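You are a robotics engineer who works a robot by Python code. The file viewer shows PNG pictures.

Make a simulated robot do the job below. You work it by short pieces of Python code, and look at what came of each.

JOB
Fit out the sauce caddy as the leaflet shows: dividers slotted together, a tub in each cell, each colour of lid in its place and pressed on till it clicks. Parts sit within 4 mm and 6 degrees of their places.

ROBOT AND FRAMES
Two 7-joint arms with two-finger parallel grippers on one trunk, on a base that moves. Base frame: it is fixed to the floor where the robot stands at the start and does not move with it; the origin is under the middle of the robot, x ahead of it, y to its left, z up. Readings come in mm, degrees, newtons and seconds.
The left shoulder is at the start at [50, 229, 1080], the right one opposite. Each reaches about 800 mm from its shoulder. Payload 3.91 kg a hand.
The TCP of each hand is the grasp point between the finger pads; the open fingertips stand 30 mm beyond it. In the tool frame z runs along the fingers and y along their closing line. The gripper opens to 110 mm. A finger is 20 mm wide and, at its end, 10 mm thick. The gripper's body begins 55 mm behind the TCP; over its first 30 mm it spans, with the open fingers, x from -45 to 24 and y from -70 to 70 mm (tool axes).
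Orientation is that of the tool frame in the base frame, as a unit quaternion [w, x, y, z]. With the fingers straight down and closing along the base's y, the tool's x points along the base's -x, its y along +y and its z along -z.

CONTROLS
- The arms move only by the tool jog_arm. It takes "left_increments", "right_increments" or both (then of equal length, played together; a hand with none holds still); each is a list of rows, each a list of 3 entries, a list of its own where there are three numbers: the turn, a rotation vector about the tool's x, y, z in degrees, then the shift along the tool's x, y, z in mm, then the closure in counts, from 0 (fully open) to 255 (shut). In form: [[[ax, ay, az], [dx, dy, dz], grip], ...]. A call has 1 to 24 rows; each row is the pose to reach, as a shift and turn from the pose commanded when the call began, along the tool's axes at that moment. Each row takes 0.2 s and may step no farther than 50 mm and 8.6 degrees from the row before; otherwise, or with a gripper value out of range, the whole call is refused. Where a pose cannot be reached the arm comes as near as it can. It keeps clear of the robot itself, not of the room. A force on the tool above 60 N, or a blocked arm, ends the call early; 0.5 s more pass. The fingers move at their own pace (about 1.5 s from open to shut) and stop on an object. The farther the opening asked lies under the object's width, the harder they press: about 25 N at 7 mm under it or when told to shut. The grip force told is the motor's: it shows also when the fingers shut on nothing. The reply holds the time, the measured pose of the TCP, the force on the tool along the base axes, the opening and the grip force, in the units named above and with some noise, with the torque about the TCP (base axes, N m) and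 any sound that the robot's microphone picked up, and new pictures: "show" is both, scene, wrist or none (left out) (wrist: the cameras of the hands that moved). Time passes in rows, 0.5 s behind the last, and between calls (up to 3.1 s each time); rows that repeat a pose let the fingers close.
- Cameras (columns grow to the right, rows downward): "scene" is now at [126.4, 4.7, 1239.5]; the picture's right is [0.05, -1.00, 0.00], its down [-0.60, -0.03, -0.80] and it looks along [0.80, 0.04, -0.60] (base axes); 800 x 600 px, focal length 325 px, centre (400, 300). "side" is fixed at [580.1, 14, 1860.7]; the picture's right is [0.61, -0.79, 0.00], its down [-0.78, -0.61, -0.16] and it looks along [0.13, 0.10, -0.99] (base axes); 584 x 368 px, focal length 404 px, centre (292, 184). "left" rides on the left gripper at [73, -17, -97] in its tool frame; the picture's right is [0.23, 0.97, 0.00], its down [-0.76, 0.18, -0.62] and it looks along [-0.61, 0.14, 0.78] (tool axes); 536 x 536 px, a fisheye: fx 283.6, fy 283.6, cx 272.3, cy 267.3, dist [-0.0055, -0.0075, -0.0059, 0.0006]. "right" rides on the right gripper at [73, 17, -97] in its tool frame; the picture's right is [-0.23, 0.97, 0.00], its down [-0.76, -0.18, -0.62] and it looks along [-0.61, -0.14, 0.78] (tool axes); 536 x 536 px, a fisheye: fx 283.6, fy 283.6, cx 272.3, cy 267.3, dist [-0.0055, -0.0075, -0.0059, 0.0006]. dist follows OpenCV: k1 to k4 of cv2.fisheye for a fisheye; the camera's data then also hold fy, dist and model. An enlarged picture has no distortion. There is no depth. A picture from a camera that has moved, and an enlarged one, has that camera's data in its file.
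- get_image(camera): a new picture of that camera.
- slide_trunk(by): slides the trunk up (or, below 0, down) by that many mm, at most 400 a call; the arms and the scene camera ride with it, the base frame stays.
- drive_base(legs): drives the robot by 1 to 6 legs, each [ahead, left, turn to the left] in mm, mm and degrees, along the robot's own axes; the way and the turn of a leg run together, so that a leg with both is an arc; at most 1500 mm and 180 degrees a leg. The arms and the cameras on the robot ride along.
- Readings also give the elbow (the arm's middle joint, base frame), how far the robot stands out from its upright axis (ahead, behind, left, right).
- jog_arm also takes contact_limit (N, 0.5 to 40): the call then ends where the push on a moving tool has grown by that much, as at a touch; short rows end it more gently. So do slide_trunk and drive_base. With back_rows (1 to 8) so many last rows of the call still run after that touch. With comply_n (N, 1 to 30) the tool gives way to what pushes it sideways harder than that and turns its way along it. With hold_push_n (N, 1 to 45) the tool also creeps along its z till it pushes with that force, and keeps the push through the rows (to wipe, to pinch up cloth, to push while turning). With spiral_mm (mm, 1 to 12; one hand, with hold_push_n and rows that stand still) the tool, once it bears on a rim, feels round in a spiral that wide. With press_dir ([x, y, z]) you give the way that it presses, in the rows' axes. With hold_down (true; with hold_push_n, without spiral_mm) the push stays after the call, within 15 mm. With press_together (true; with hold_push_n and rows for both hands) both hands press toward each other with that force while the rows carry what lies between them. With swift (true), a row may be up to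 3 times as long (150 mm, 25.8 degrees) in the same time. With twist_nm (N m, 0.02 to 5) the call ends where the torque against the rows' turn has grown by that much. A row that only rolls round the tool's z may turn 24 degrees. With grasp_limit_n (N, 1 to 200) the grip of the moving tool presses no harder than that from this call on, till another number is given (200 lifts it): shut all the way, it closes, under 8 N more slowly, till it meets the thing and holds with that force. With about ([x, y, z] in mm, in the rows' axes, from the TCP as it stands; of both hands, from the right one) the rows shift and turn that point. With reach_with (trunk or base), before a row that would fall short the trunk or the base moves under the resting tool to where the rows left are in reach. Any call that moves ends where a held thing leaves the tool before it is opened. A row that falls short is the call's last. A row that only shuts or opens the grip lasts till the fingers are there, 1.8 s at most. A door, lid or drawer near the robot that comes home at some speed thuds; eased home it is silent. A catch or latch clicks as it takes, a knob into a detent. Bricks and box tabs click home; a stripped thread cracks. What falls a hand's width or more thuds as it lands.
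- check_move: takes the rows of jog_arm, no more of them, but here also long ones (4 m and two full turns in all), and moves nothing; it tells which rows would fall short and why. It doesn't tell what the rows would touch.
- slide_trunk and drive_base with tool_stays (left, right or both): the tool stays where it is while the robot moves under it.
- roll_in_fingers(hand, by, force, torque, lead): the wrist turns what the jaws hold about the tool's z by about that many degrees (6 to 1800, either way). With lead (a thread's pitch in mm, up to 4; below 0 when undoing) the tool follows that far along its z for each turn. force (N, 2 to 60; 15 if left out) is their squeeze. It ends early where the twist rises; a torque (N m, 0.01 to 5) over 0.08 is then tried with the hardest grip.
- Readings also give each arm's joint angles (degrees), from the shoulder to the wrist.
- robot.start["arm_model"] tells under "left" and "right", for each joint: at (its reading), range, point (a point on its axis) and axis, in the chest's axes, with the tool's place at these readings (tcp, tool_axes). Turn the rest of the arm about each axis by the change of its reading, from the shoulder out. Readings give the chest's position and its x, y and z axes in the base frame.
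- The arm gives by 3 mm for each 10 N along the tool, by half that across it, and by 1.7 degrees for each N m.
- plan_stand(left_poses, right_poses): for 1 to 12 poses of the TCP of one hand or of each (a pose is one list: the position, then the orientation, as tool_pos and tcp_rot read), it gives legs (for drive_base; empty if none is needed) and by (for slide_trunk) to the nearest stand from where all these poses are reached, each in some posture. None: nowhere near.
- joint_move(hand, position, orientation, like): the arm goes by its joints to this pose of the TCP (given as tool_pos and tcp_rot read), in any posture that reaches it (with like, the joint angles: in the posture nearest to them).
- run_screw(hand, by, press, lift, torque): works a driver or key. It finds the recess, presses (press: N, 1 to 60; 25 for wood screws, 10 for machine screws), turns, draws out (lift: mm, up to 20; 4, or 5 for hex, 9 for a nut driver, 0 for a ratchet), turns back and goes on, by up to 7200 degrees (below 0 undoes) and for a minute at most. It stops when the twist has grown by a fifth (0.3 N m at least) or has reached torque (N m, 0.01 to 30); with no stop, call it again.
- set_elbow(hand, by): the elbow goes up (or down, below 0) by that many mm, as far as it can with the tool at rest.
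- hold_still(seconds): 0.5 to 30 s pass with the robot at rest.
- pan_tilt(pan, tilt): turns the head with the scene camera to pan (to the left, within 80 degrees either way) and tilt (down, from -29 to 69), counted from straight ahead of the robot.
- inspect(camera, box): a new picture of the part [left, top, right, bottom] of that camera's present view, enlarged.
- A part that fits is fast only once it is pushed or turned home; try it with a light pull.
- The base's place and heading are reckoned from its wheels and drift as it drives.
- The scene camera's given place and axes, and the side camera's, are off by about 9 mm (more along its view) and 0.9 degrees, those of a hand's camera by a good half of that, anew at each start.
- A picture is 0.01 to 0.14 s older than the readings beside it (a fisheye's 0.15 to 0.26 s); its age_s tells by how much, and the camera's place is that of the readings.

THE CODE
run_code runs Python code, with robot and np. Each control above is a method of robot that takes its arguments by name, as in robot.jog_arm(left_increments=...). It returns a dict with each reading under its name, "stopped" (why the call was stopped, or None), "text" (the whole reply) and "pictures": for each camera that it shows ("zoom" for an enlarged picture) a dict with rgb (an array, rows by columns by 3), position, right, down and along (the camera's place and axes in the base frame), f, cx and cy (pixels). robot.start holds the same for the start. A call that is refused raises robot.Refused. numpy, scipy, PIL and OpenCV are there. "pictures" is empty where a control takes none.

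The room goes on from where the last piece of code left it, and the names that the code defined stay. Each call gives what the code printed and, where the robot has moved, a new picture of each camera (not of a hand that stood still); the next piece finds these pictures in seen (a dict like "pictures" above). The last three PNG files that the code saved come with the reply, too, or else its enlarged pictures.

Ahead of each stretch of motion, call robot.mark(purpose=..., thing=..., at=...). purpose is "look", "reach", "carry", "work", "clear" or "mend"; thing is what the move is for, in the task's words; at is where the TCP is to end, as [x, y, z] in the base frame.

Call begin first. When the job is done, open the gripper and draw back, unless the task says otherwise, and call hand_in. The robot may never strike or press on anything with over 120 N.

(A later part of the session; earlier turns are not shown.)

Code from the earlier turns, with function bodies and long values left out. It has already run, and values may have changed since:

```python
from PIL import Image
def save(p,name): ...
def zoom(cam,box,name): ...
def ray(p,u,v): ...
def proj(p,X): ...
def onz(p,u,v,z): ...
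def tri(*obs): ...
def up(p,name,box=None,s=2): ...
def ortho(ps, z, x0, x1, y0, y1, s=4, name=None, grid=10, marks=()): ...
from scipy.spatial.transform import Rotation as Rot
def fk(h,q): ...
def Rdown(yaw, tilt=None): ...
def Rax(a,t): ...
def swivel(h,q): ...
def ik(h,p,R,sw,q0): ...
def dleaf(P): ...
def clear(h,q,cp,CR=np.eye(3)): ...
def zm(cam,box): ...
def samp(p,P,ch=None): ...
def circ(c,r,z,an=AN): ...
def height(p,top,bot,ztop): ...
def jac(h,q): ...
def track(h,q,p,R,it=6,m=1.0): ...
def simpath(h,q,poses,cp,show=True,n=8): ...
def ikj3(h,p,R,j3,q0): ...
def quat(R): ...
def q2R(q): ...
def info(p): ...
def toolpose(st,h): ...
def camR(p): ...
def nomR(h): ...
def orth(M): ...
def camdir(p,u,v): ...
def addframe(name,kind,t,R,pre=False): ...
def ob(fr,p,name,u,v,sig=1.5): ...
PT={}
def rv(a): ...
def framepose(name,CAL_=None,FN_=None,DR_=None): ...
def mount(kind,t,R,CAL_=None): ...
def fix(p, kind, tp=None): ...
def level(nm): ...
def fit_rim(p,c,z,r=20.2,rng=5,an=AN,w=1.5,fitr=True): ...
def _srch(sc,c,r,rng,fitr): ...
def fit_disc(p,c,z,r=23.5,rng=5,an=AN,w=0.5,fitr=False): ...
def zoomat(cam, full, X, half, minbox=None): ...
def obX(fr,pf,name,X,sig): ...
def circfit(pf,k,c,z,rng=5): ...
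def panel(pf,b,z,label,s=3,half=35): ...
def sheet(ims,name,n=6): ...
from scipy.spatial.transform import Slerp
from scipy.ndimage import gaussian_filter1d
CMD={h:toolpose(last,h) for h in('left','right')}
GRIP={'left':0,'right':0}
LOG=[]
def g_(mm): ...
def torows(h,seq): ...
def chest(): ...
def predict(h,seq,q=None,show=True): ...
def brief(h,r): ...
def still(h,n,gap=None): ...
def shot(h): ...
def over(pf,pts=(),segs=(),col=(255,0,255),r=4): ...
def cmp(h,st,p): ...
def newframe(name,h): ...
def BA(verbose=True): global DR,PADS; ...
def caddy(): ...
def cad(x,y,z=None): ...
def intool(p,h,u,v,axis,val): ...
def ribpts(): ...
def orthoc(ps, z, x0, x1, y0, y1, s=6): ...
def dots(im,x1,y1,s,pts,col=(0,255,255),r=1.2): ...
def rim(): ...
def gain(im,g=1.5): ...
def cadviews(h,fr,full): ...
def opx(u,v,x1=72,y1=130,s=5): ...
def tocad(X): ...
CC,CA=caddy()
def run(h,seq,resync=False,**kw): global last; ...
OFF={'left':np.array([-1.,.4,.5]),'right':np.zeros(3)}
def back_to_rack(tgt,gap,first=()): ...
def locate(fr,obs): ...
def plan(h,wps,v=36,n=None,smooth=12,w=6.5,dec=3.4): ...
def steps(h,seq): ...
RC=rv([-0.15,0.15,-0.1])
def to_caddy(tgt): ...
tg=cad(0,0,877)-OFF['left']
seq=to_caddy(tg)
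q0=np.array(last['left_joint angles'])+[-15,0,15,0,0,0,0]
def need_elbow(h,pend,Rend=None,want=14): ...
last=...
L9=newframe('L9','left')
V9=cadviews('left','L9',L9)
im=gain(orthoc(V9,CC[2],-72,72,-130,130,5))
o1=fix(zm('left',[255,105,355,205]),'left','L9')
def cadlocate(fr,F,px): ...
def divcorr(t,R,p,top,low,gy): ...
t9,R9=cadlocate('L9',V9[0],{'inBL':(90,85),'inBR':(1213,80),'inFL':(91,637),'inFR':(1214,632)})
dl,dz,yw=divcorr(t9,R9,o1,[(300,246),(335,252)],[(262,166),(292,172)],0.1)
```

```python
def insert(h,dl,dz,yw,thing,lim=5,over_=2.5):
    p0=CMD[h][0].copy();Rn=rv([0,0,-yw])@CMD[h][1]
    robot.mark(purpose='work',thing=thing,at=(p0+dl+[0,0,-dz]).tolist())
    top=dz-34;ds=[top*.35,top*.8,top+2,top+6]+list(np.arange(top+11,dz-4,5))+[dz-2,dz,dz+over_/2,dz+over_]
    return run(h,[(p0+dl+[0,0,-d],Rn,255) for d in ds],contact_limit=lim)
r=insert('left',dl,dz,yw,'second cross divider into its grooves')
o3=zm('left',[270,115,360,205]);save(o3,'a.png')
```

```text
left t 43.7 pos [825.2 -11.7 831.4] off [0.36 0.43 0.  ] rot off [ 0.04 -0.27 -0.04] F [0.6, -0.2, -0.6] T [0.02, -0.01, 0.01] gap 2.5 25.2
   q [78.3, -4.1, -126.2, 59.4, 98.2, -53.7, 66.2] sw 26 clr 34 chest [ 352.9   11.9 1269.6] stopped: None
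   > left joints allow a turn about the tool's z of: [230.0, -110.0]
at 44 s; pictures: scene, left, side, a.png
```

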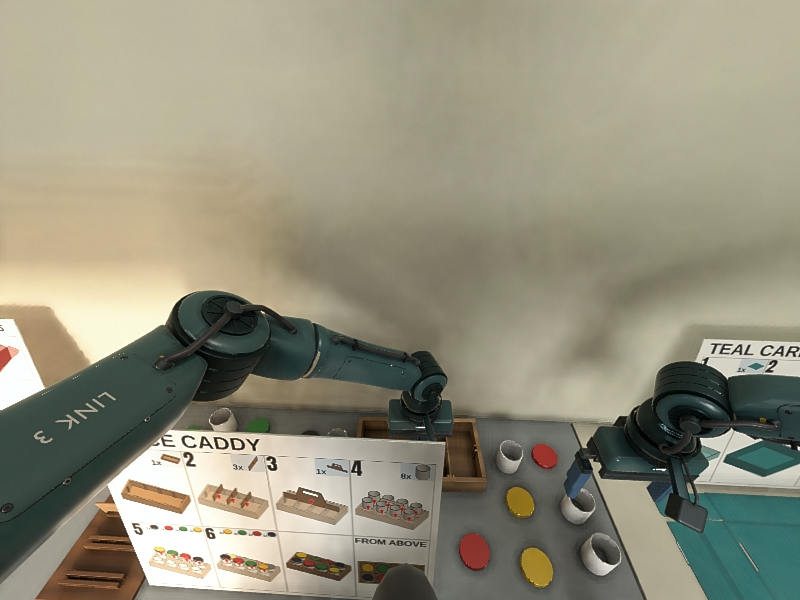

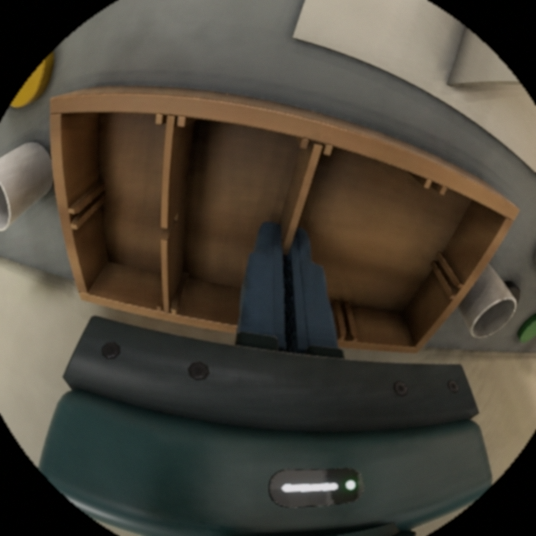

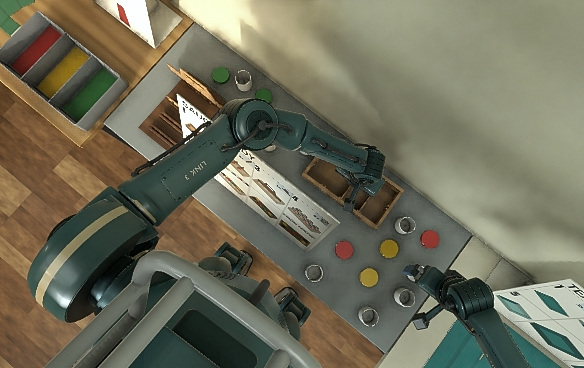

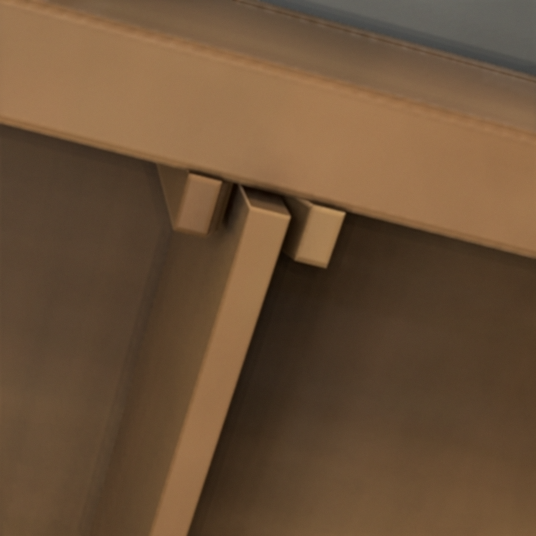

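```python
p0,Rn=CMD['left'][0].copy(),CMD['left'][1]
r=run('left',[(p0+[0,0,-d],Rn,255) for d in (1.5,2.5,3.5)],contact_limit=3)
d3=(PT['d3TL']+PT['d3TR'])/2;print(d3)
robot.mark(purpose='reach',thing='third cross divider',at=[float(d3[0]),float(d3[1]),858])
seq=back_to_rack(np.array([d3[0],d3[1],857.5]),22);q,c,e=predict('left',seq);print(steps('left',seq))
if c>8 and e<1: r=run('left',seq)
L10=newframe('L10','left')
m1=fix(zm('left',[260,105,350,195]),'left','L10');m2=fix(zm('left',[232,210,332,310]),'left','L10')
F=fix(L10,'left','L10');m3=fix(zoomat('left',F,PT['longTL'],12),'left','L10');m4=fix(zoomat('left',F,PT['hTL'],12),'left','L10')
sheet([over(m,[PT[k] for k in PT if k[:2] not in('d1','d2')]) for m in (m1,m2,m3,m4)],'a.png',2);print(framepose('L10')[0],CMD['left'][0])
```

```text
left t 45.0 pos [823.8 -12.2 829.6] off [-1.04 -0.07  1.7 ] rot off [ 0.04 -0.15 -0.04] F [-0.2, -1.3, -0.7] T [0.01, 0.01, 0.03] gap 2.5 25.0
   q [78.0, -4.2, -126.2, 59.2, 98.0, -53.6, 66.2] sw 26 clr 33 chest [ 352.8   11.9 1269.6] stopped: stopped in row 3 (left hand): the force on the tool changed by as much as was asked; the commanded pose now lies on the row's line, as far along as the tool got
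   > left joints allow a turn about the tool's z of: [230.0, -110.0]
   > stopped in row 3 (left hand): the force on the tool changed by as much as was asked; the commanded pose now lies on the row's line, as far along as the tool got
   cmd now [824.84 -12.13 829.1 ] row 2
[698.17 470.58 820.49]
predict: clear [33, 41, 54, 51, 50, 49, 48, 46, 44, 43, 44, 45, 49, 63, 65, 66, 61, 45, 45, 42, 41, 39, 39, 39] err 0.0 q [  95.   75. -140.   97.   85.  -45.  -67.] sw 35
(np.float64(41.9), np.float64(6.5))
left t 50.6 pos [694.8 470.6 858.4] off [-3.37  0.02  0.9 ] rot off [-0.08  0.08  0.29] F [0.2, -1.0, 0.4] T [-0.03, -0.03, 0.02] gap 22.2 0.1
   q [84.1, 77.9, -126.6, 97.4, 81.9, -48.3, -67.0] sw 31 clr 39 chest [ 352.9   11.9 1269.8] stopped: None
   > left joints allow a turn about the tool's z of: [100.0, -240.0]
[695.05 469.75 857.68] [698.17 470.58 857.5 ]
at 51 s; pictures: scene, left, side, a.png
```

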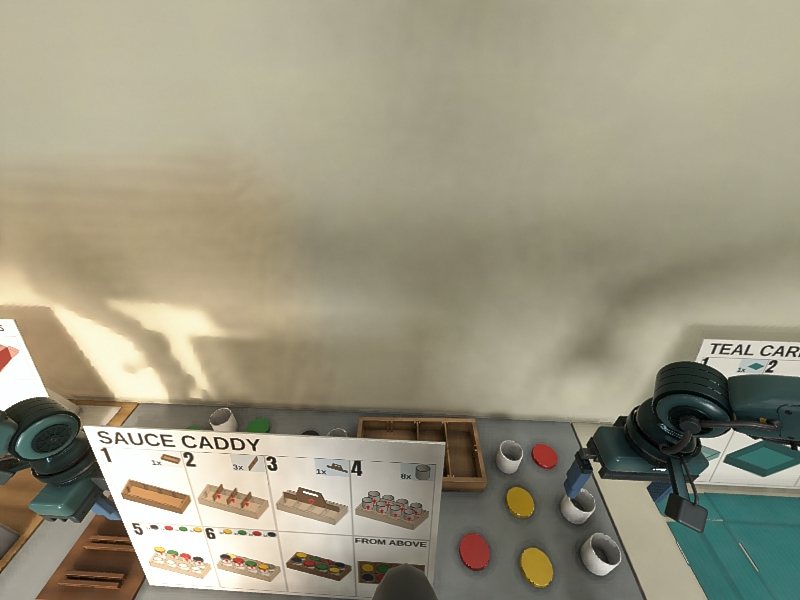

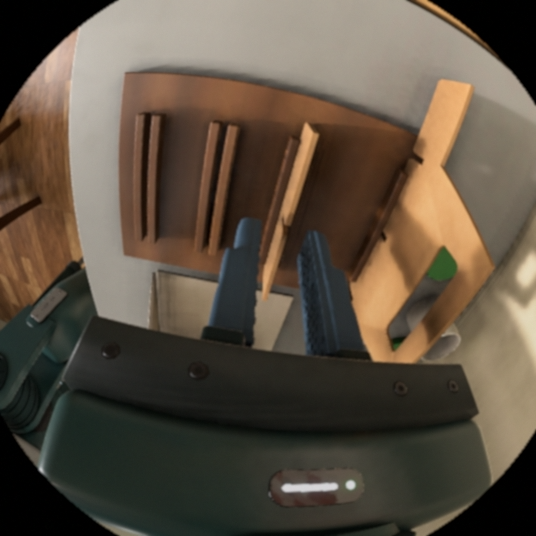

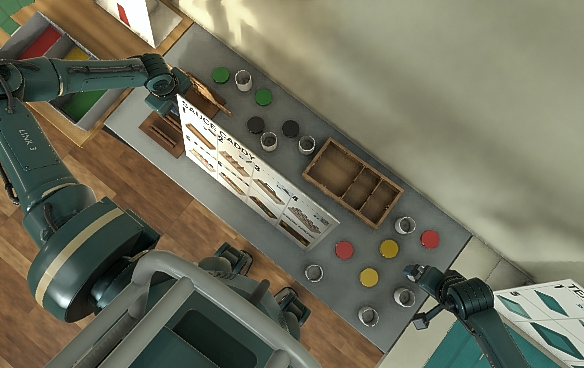

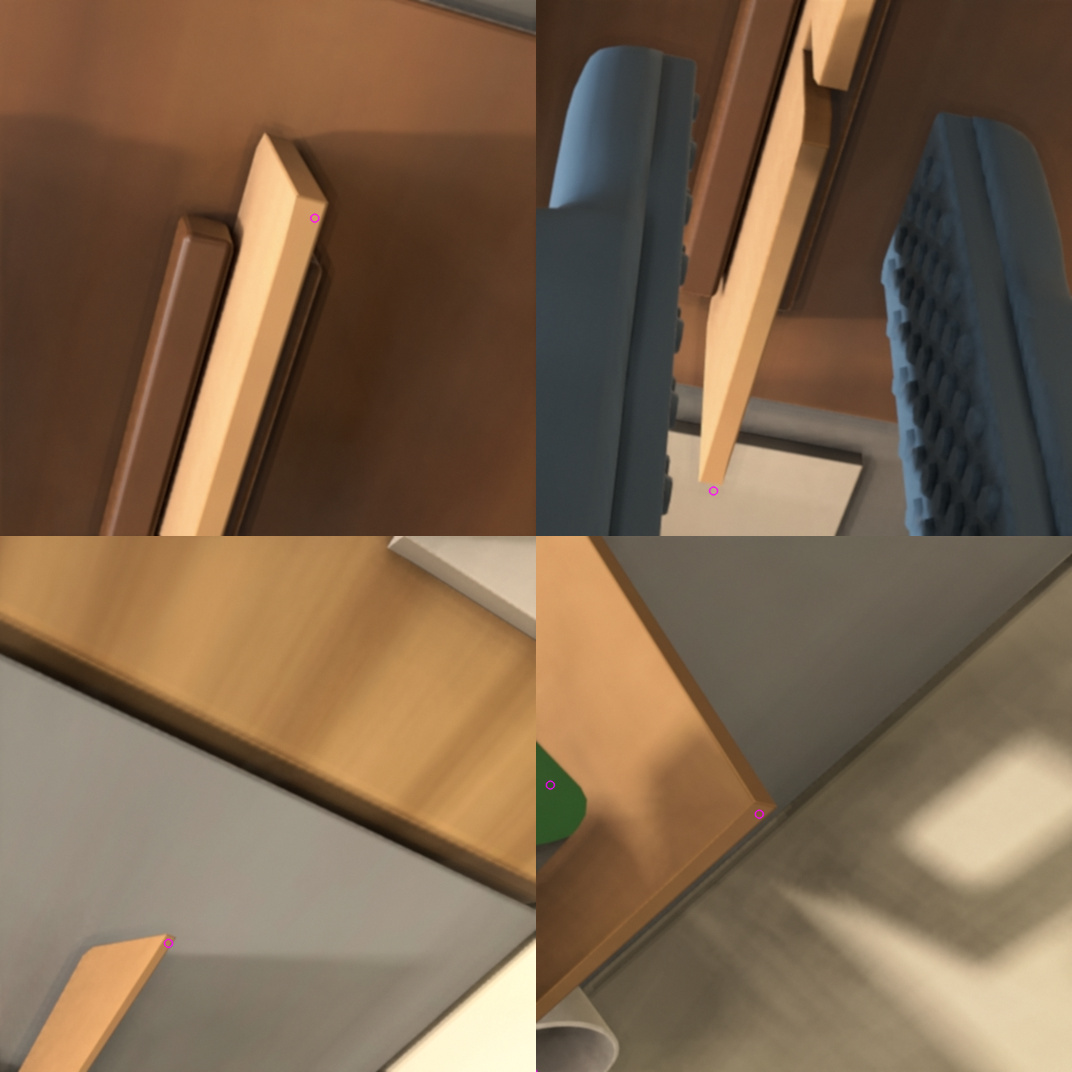

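```python
t10,R10=locate('L10',[(PT['d3TL'],camdir(m1,312,200),.15),(PT['d3TR'],camdir(m2,175,483),.2),(PT['longTL'],camdir(m3,170,400),.4),(PT['hTL'],camdir(m4,229,266),.3)])
print(t10,t10-CMD['left'][0],np.degrees(Rot.from_matrix(R10@CMD['left'][1].T).as_rotvec()))
CMD['left']=(t10-[0,0,.5],Rot.from_matrix([R10,toolpose(last,'left')[1]]).mean().as_matrix());OFF['left']=np.array([0,0,.5])
tg=d3+[0,0,12.3]-OFF['left'];print(tg)
robot.mark(purpose='reach',thing='third cross divider',at=tg.tolist())
seq=plan('left',[(tg+[0,0,12],Rdown(89.55),None),(tg,None,None)],n=5,smooth=4)+[(tg,Rdown(89.55),255)]
r=run('left',seq)
if 1.5<r['left_finger_gap']<4.5:
    tg=cad(0,57,877)
    robot.mark(purpose='carry',thing='third cross divider',at=tg.tolist())
    RC=np.eye(3);seq=to_caddy(tg);print(steps('left',seq));q,c,e=predict('left',seq)
    if c>20 and e<1:
        r=run('left',seq)
        if need_elbow('left',CMD['left'][0]+[0,0,-47.5]):
            r=robot.set_elbow(hand='left',by=70);last=r;brief('left',r);need_elbow('left',CMD['left'][0]+[0,0,-47.5])
        L11=newframe('L11','left');V11=cadviews('left','L11',L11)
        im=gain(orthoc(V11,CC[2],-72,72,-130,130,5));dots(im,72,130,5,rim());Image.fromarray(im).save('b.png')
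        o1=fix(zm('left',[255,105,355,205]),'left','L11');save(o1,'a.png')
```

```text
locate L10 [ 0.66 -1.35  0.05  0.02 -0.01 -0.03] rms 0.15
[695.71 468.39 857.73] [-2.45 -2.19  0.23] [-0.04  0.03  0.31]
[698.17 470.58 832.29]
left t 52.5 pos [698.  473.7 832.7] off [-0.17  3.12  0.41] rot off [ 0.    0.16 -0.2 ] F [-1.9, -0.4, -0.3] T [-0.02, 0.07, 0.0] gap 2.3 24.9
   q [77.0, 74.9, -122.7, 92.7, 82.8, -45.2, -68.6] sw 33 clr 42 chest [ 352.    11.8 1269. ] stopped: None
   > left joints allow a turn about the tool's z of: [100.0, -240.0]
(np.float64(37.6), np.float64(6.1))
predict: clear [39, 39, 44, 49, 47, 56, 58, 69, 69, 69, 70, 53, 46, 43, 42, 42, 44, 46, 47, 46, 46, 48, 47, 47] err 0.0 q [  78.   12. -112.   76.   84.  -64.   70.] sw 12
left t 57.7 pos [820.8  42.9 877.2] off [-0.06 -2.18  0.2 ] rot off [ 0.23  0.   -0.44] F [0.2, 0.0, -0.5] T [0.0, 0.0, 0.04] gap 2.3 25.5
   q [76.9, 12.8, -109.1, 76.8, 81.6, -66.2, 69.2] sw 10 clr 43 chest [ 352.5   10.5 1267.8] stopped: None
   > left joints allow a turn about the tool's z of: [240.0, -100.0]
predict: clear [40, 30, 22, 17, 16] err 0.0 q [  72.   10. -111.   70.   80.  -62.   67.] sw 10
at 58 s; pictures: scene, left, side, b.png, a.png
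```

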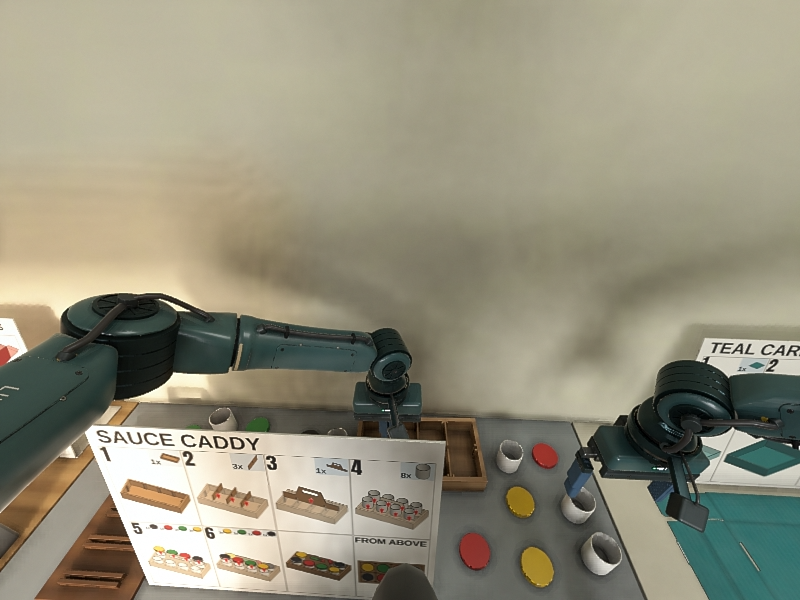

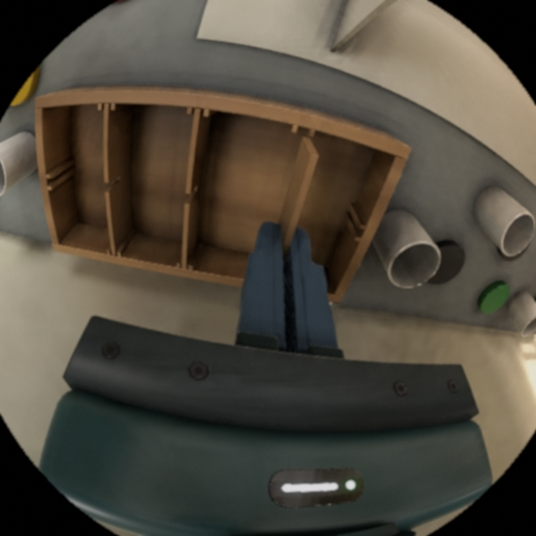

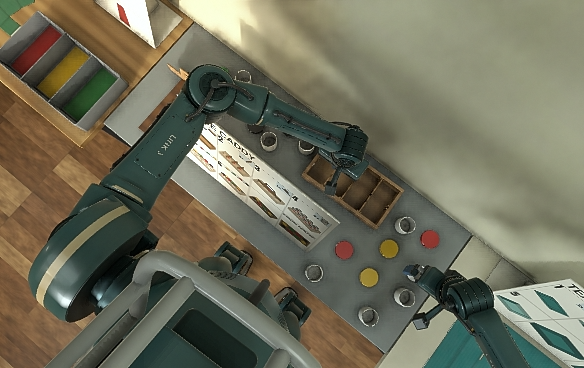

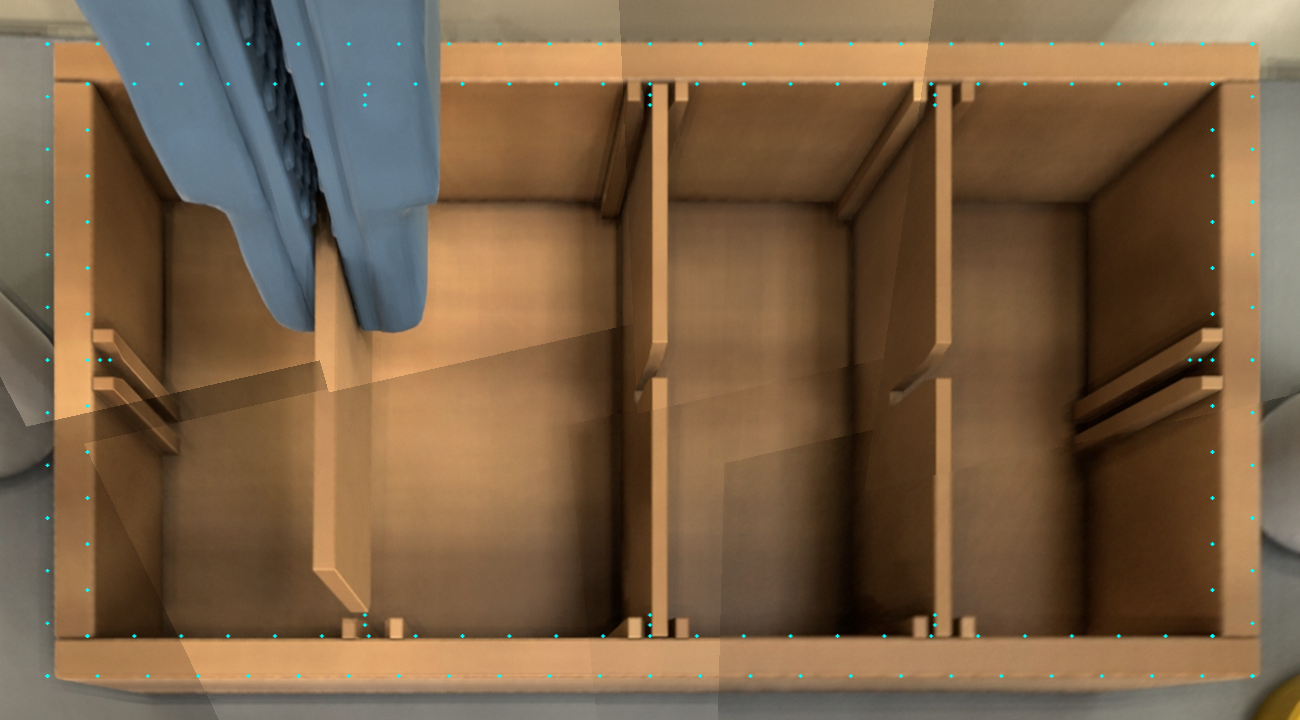

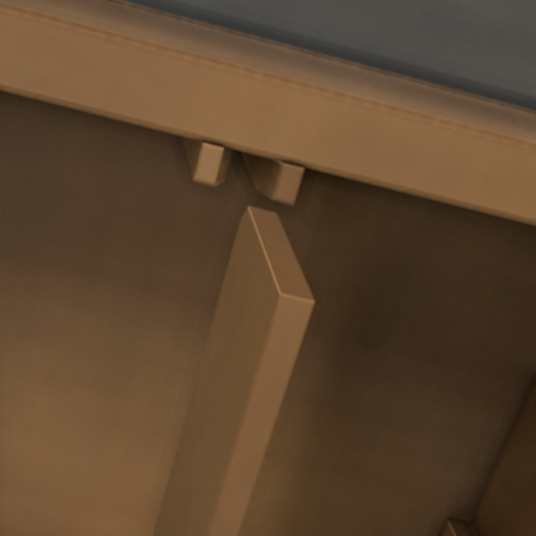

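```python
t11,R11=cadlocate('L11',V11[0],{'inBL':(93,83),'inBR':(1222,83),'inFL':(94,638),'inFR':(1222,636)})
dl,dz,yw=divcorr(t11,R11,o1,[(280,293),(315,300)],[(248,206),(278,212)],57.2);print(dl,dz,t11-CMD['left'][0])
p0=CMD['left'][0].copy();Rn=rv([0,0,-yw])@CMD['left'][1]
robot.mark(purpose='work',thing='third cross divider into its grooves',at=(p0+dl+[0,0,-dz]).tolist())
r=run('left',plan('left',[(p0+dl+[0,0,-(dz-34-1.5)],Rn,None)],n=3))
L12=newframe('L12','left');V12=cadviews('left','L12',L12)
im=gain(orthoc(V12,CC[2],-72,72,-130,130,5));dots(im,72,130,5,rim());Image.fromarray(im).save('b.png')
o1=fix(zm('left',[255,105,355,205]),'left','L12');save(o1,'a.png')
```

```text
locate L11 [ 0.35  1.27 -0.7   0.01 -0.02 -0.02] rms 0.57
in tool [52.7   0.08 12.3 ] [52.65  0.23 44.3 ]
bottom middle in caddy [ 2.04 56.66 10.65] yaw -0.45 z axis [  0.06   0.19 -57.3 ]
[-2.06  0.49  0.  ] 44.64587357832329 [-0.12 -0.66 -0.49]
left t 58.6 pos [818.1  47.7 867.2] off [-0.7   2.13 -0.65] rot off [ 0.11  0.   -0.42] F [-0.6, -0.1, 0.3] T [0.02, 0.02, -0.02] gap 2.3 24.8
   q [75.8, 13.0, -109.4, 76.5, 80.8, -65.3, 69.7] sw 10 clr 36 chest [ 352.5   10.6 1267.8] stopped: None
   > left joints allow a turn about the tool's z of: [240.0, -100.0]
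at 59 s; pictures: scene, left, side, b.png, a.png
```

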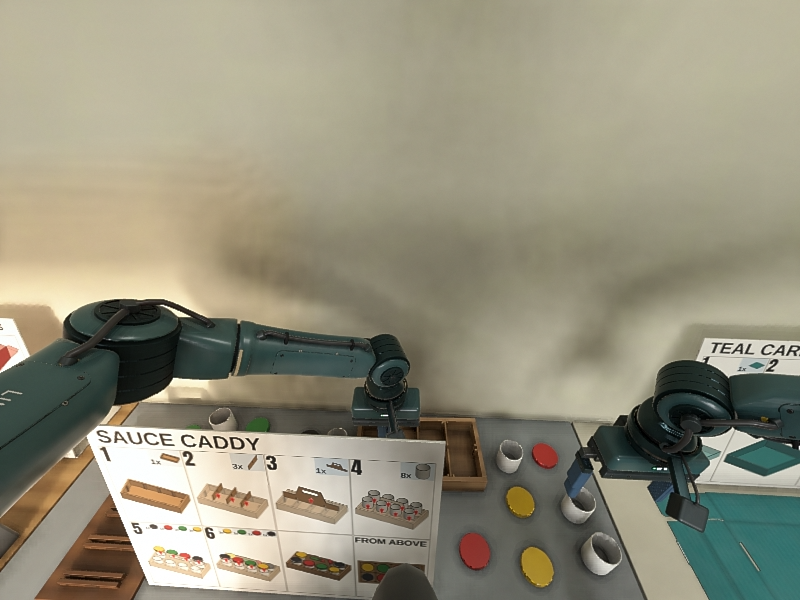

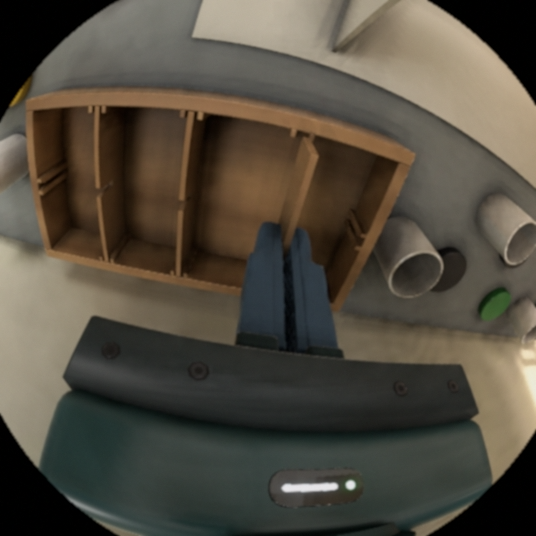

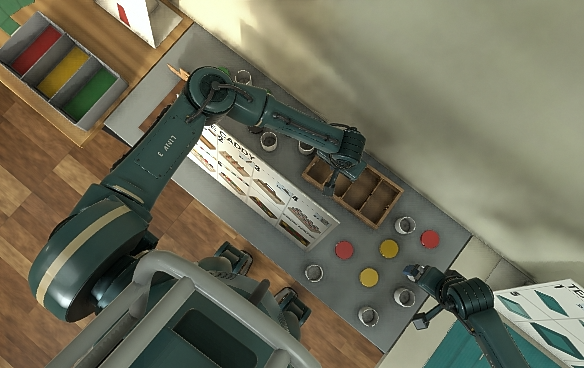

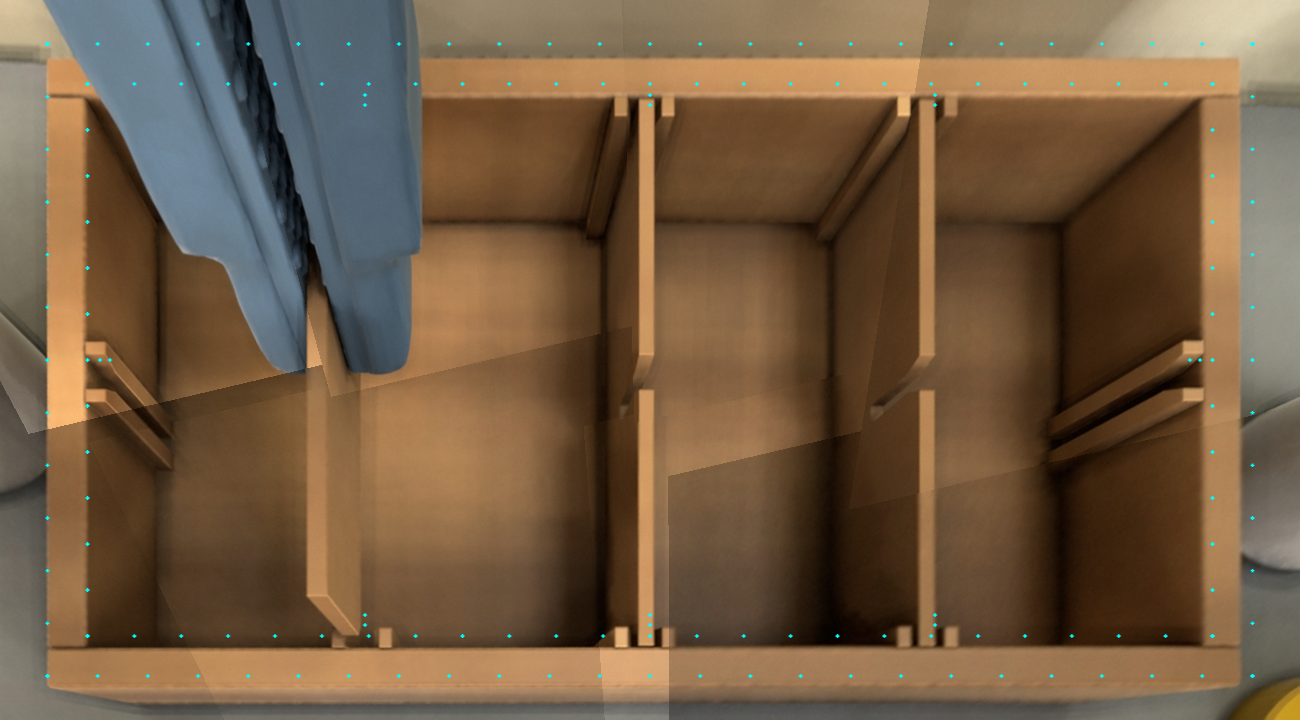

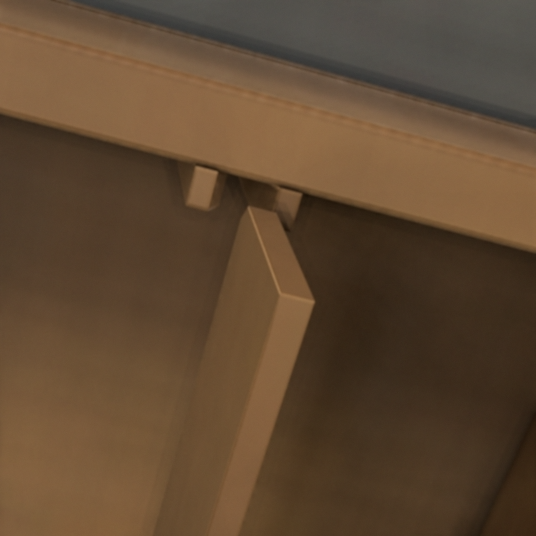

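```python
t12,R12=cadlocate('L12',V12[0],{'inBL':(86,97),'inBR':(1202,98),'inFL':(87,647),'inFR':(1203,646)})
dl,dz,yw=divcorr(t12,R12,o1,[(280,293),(315,300)],[(248,206),(278,212)],57.2);print(dl,dz,t12-CMD['left'][0],t12-t11,CMD['left'][0]-p0)
for i,(h,r_,*_) in enumerate(LOG[-3:]): print(r_['t'],r_['left_tool_pos'],r_['robot x, y, heading'])
cmp('left',last,L12)
```

```text
locate L12 [ 1.95 -0.82  0.78 -0.04 -0.03 -0.02] rms 0.41
in tool [52.7   0.08 12.3 ] [52.65  0.23 44.3 ]
bottom middle in caddy [ 0.92 58.36  1.8 ] yaw 0.04 z axis [  0.07   0.11 -57.3 ]
[-0.89 -1.18  0.  ] 35.79552796480493 [ 0.76  0.57 -0.19] [-1.18  1.72 -8.85] [-2.06  0.49 -9.15]
52.5 [698.0, 473.7, 832.7] [349.7, 9.8, -0.3]
57.7 [820.8, 42.9, 877.2] [349.7, 9.8, -0.3]
58.6 [818.1, 47.7, 867.2] [349.7, 9.8, -0.3]
left read [818.1  47.7 867.2] fk-read [-0.19 -1.61  0.16] cam-read [-1.27 -2.    1.36] in tool [ 1.43 -2.18 -1.24] rot cam-read [ 0.07 -0.08  0.07] fk [-0.01  0.04  0.1 ]
at 59 s; pictures: none, as the robot has not moved
```

```python
p0=CMD['left'][0].copy();Rn=CMD['left'][1];d_=dl*0.75
r=run('left',[(p0+d_+[0,0,-d],Rn,255) for d in (1,3,6,10,15,20,25,30,34,36.5,38,39.5,41)],contact_limit=4)
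o3=zm('left',[270,115,360,205]);save(o3,'a.png');print(p0-CMD['left'][0])
```

```text
left t 61.8 pos [818.5  47.3 829. ] off [0.37 2.61 2.15] rot off [ 0.12 -0.11 -0.42] F [0.2, -0.6, 1.0] T [0.02, -0.03, 0.02] gap 2.3 25.0
   q [71.4, 11.1, -110.0, 71.0, 78.7, -62.5, 67.7] sw 9 clr 15 chest [ 352.4   10.6 1267.8] stopped: stopped in row 13 (left hand): the force on the tool changed by as much as was asked; the commanded pose now lies on the row's line, as far along as the tool got
   > left joints allow a turn about the tool's z of: [240.0, -110.0]
   > stopped in row 13 (left hand): the force on the tool changed by as much as was asked; the commanded pose now lies on the row's line, as far along as the tool got
   cmd now [818.13  44.69 828.5 ] row 12
[ 0.67  0.88 39.35]
at 62 s; pictures: scene, left, side, a.png
```

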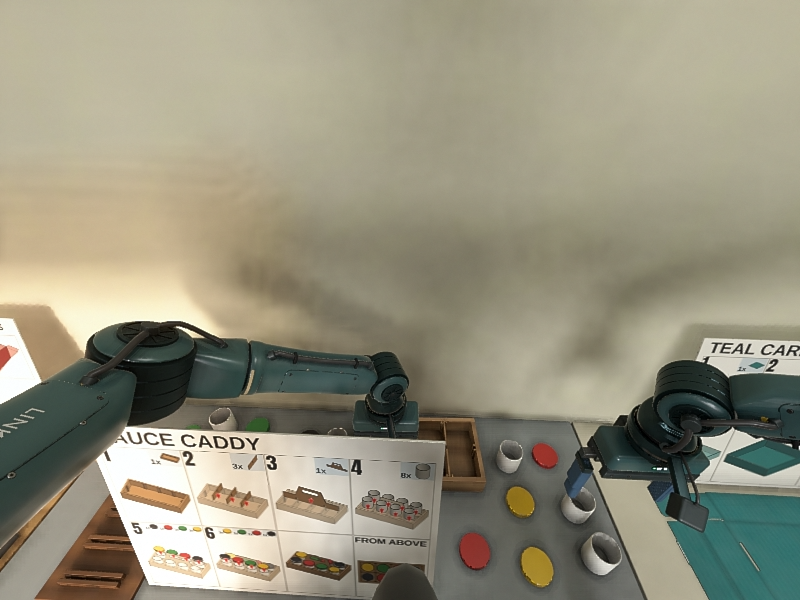

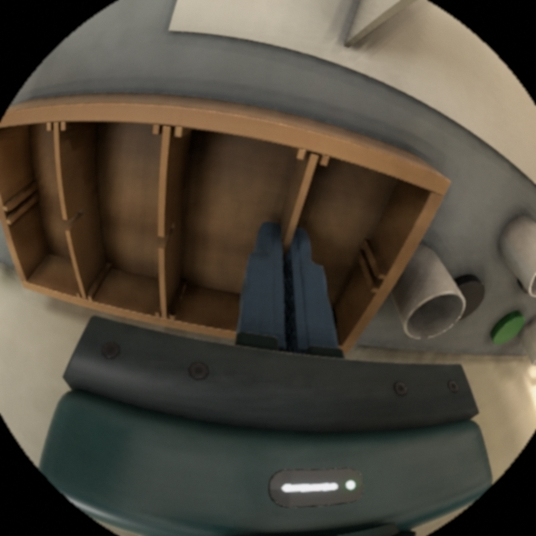

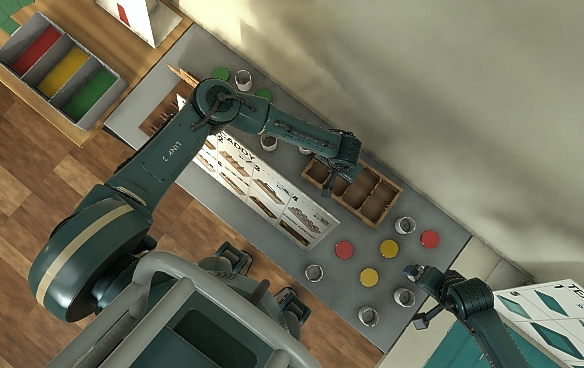

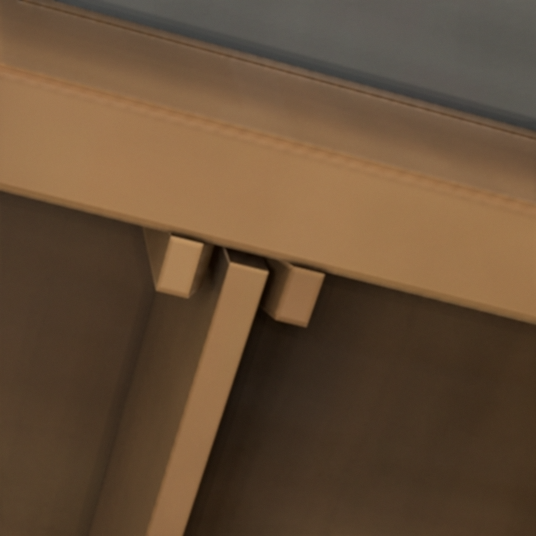

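```python
lg_=(PT['longTL']+PT['longTR'])/2;print(lg_,PT['hTL'],PT['hTR'],PT['longTL'],PT['longTR'])
CMD['left']=(CMD['left'][0]+[0.3,0.6,0],rv([0.1,0,-0.3])@CMD['left'][1])
tg=np.array([lg_[0],lg_[1],922]);p0=CMD['left'][0].copy()
robot.mark(purpose='reach',thing='long divider with the handle',at=tg.tolist())
seq=still('left',1,22);GRIP['left']=g_(22)
seq+=plan('left',[(p0+[0,0,55],None,None),((835,160,925),Rdown(168),None),((830,300,942),Rdown(138),None),((815,415,945),Rdown(105),None),(tg+[8,-8,14],Rdown(89.5),None),(tg,None,None)],v=38)
q,c,e=predict('left',seq);print(steps('left',seq))
if c>8 and e<1: r=run('left',seq)
L13=newframe('L13','left');F=fix(L13,'left','L13')
ms=[fix(zoomat('left',F,PT[k],12),'left','L13') for k in('longTL','hTL','hTR','rackFL')]
sheet([over(m,[PT[k] for k in PT if k[0]!='d']) for m in ms],'a.png',2);print(framepose('L13')[0],CMD['left'][0])
```

```text
[767.85 469.99 820.47] [768.11 513.91 884.4 ] [767.77 426.77 884.4 ] [768.86 581.79 820.46] [766.85 358.19 820.48]
predict: clear [14, 20, 39, 46, 47, 48, 47, 46, 46, 47, 48, 50, 52, 62, 63, 63, 63, 44, 40, 44, 44] err 0.0 q [  85.   74. -113.   90.   88.  -62.  -73.] sw 20
(np.float64(37.4), np.float64(6.4))
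left t 66.8 pos [765.2 470.5 923.4] off [-2.65  0.51  1.4 ] rot off [ 0.08 -0.08  0.18] F [-0.3, -0.2, 0.1] T [0.04, -0.01, 0.01] gap 22.3 0.0
   q [86.0, 74.4, -113.1, 91.5, 87.9, -63.1, -72.4] sw 19 clr 42 chest [ 351.8   10.6 1265.4] stopped: None
   > left joints allow a turn about the tool's z of: [100.0, -240.0]
[765.16 469.7  923.16] [767.85 469.99 922.  ]
at 67 s; pictures: scene, left, side, a.png
```

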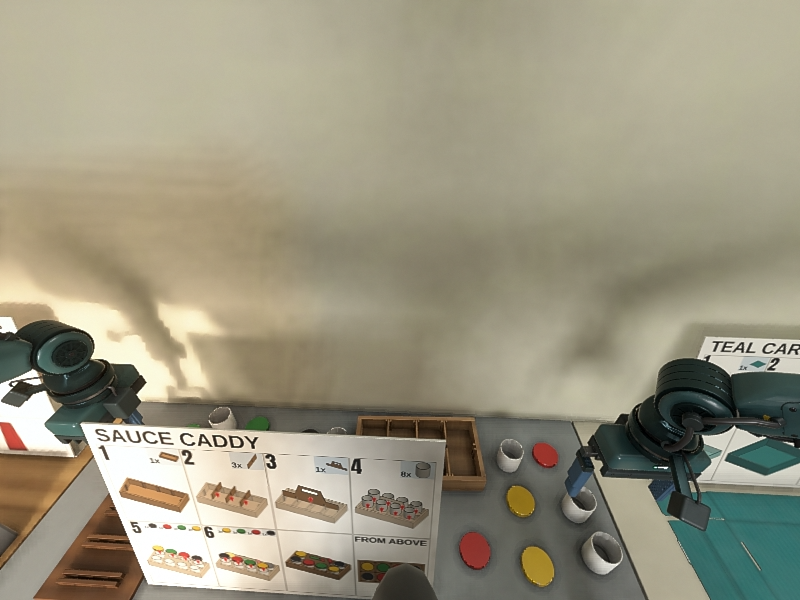

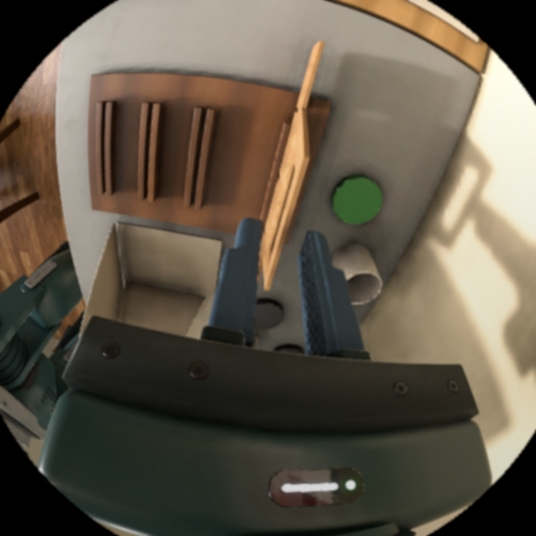

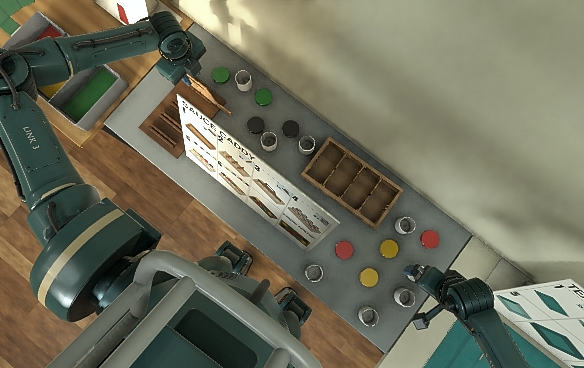

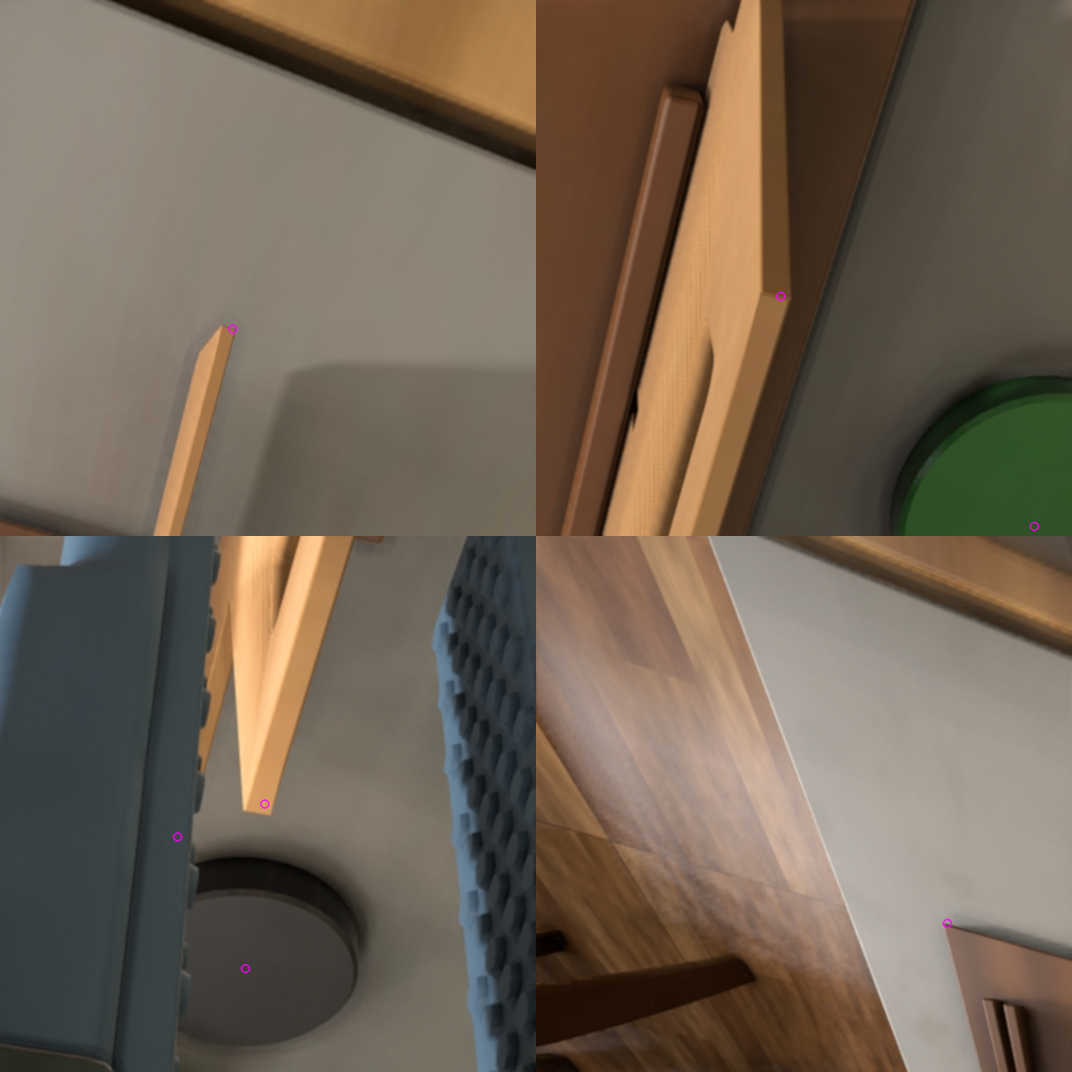

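```python
t13,R13=locate('L13',[(PT['longTL'],camdir(ms[0],228,326),.3),(PT['hTL'],camdir(ms[1],241,296),.2),(PT['hTR'],camdir(ms[2],257,276),.5),(PT['rackFL'],camdir(ms[3],410,390),.5)])
print(t13,t13-CMD['left'][0],np.degrees(Rot.from_matrix(R13@CMD['left'][1].T).as_rotvec()))
CMD['left']=(0.7*t13+0.3*CMD['left'][0],Rot.from_matrix([R13,CMD['left'][1]]).mean().as_matrix())
tg=np.array([lg_[0],lg_[1],868])
robot.mark(purpose='reach',thing='long divider with the handle',at=tg.tolist())
seq=plan('left',[(tg+[0,0,35],Rdown(89.5),None),(tg,None,None)],n=6,smooth=5)+[(tg,Rdown(89.5),255)]
r=run('left',seq);zg=r['left_tool_pos'][2]
if 1.5<r['left_finger_gap']<4.5:
    p0=CMD['left'][0].copy();tg=cad(0,0,912)
    robot.mark(purpose='carry',thing='long divider with the handle',at=tg.tolist())
    seq=plan('left',[(p0+[0,0,40],None,None),((790,462,932),None,None),((820,380,935),Rdown(90),None),(tg+[0,60,18],Rdown(90+CA),None),(tg,None,None)],v=34)
    print(steps('left',seq));q,c,e=predict('left',seq)
    if c>20 and e<1:
        r=run('left',seq);need_elbow('left',CMD['left'][0]+[0,0,-47.5])
        L14=newframe('L14','left');V14=cadviews('left','L14',L14)
        im=gain(orthoc(V14,CC[2],-72,72,-130,130,5));dots(im,72,130,5,rim());Image.fromarray(im).save('b.png')
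        t,R=framepose('L14');F=fix(L14,'left','L14')
        HP=[t+R@np.array(x) for x in[(111.8,0,47.6),(43.6,0,-16.4),(111.8,0,82.3)]]
        ms=[fix(zoomat('left',F,X,10),'left','L14') for X in HP[:2]];sheet([over(m,HP) for m in ms],'a.png',2)
```

```text
locate L13 [ 0.54 -0.04 -0.75  0.05 -0.02 -0.11] rms 0.69
[765.7  469.66 922.41] [-2.15 -0.33  0.41] [ 0.1  -0.14  0.02]
left t 68.9 pos [767.  472.  868.9] off [-0.85  2.01  0.9 ] rot off [ 0.08 -0.08  0.18] F [0.7, -0.1, 0.7] T [-0.02, 0.0, -0.01] gap 2.0 24.8
   q [78.5, 68.9, -114.7, 84.3, 89.0, -54.3, -73.6] sw 25 clr 54 chest [ 351.5   11.5 1269. ] stopped: None
   > left joints allow a turn about the tool's z of: [90.0, -240.0]
(np.float64(33.7), np.float64(0.2))
predict: clear [52, 48, 49, 53, 62, 60, 59, 61, 64, 66, 68, 71, 72, 73, 73, 72, 66, 63, 63] err 0.0 q [  80.    5. -107.   72.   85.  -70.  -19.] sw 9
left t 73.1 pos [824.5  -9.2 914.2] off [2.18 2.7  2.2 ] rot off [-0.08 -0.08 -0.17] F [-0.3, 0.1, -0.1] T [-0.01, 0.0, 0.01] gap 2.0 25.2
   q [80.1, 5.5, -106.6, 72.8, 85.4, -70.3, -19.0] sw 9 clr 65 chest [ 352.5   11.7 1265.9] stopped: None
   > left joints allow a turn about the tool's z of: [150.0, -190.0]
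predict: clear [59, 49, 40, 35, 34] err 0.0 q [  75.    2. -109.   66.   83.  -66.  -21.] sw 8
at 73 s; pictures: scene, left, side, b.png, a.png
```

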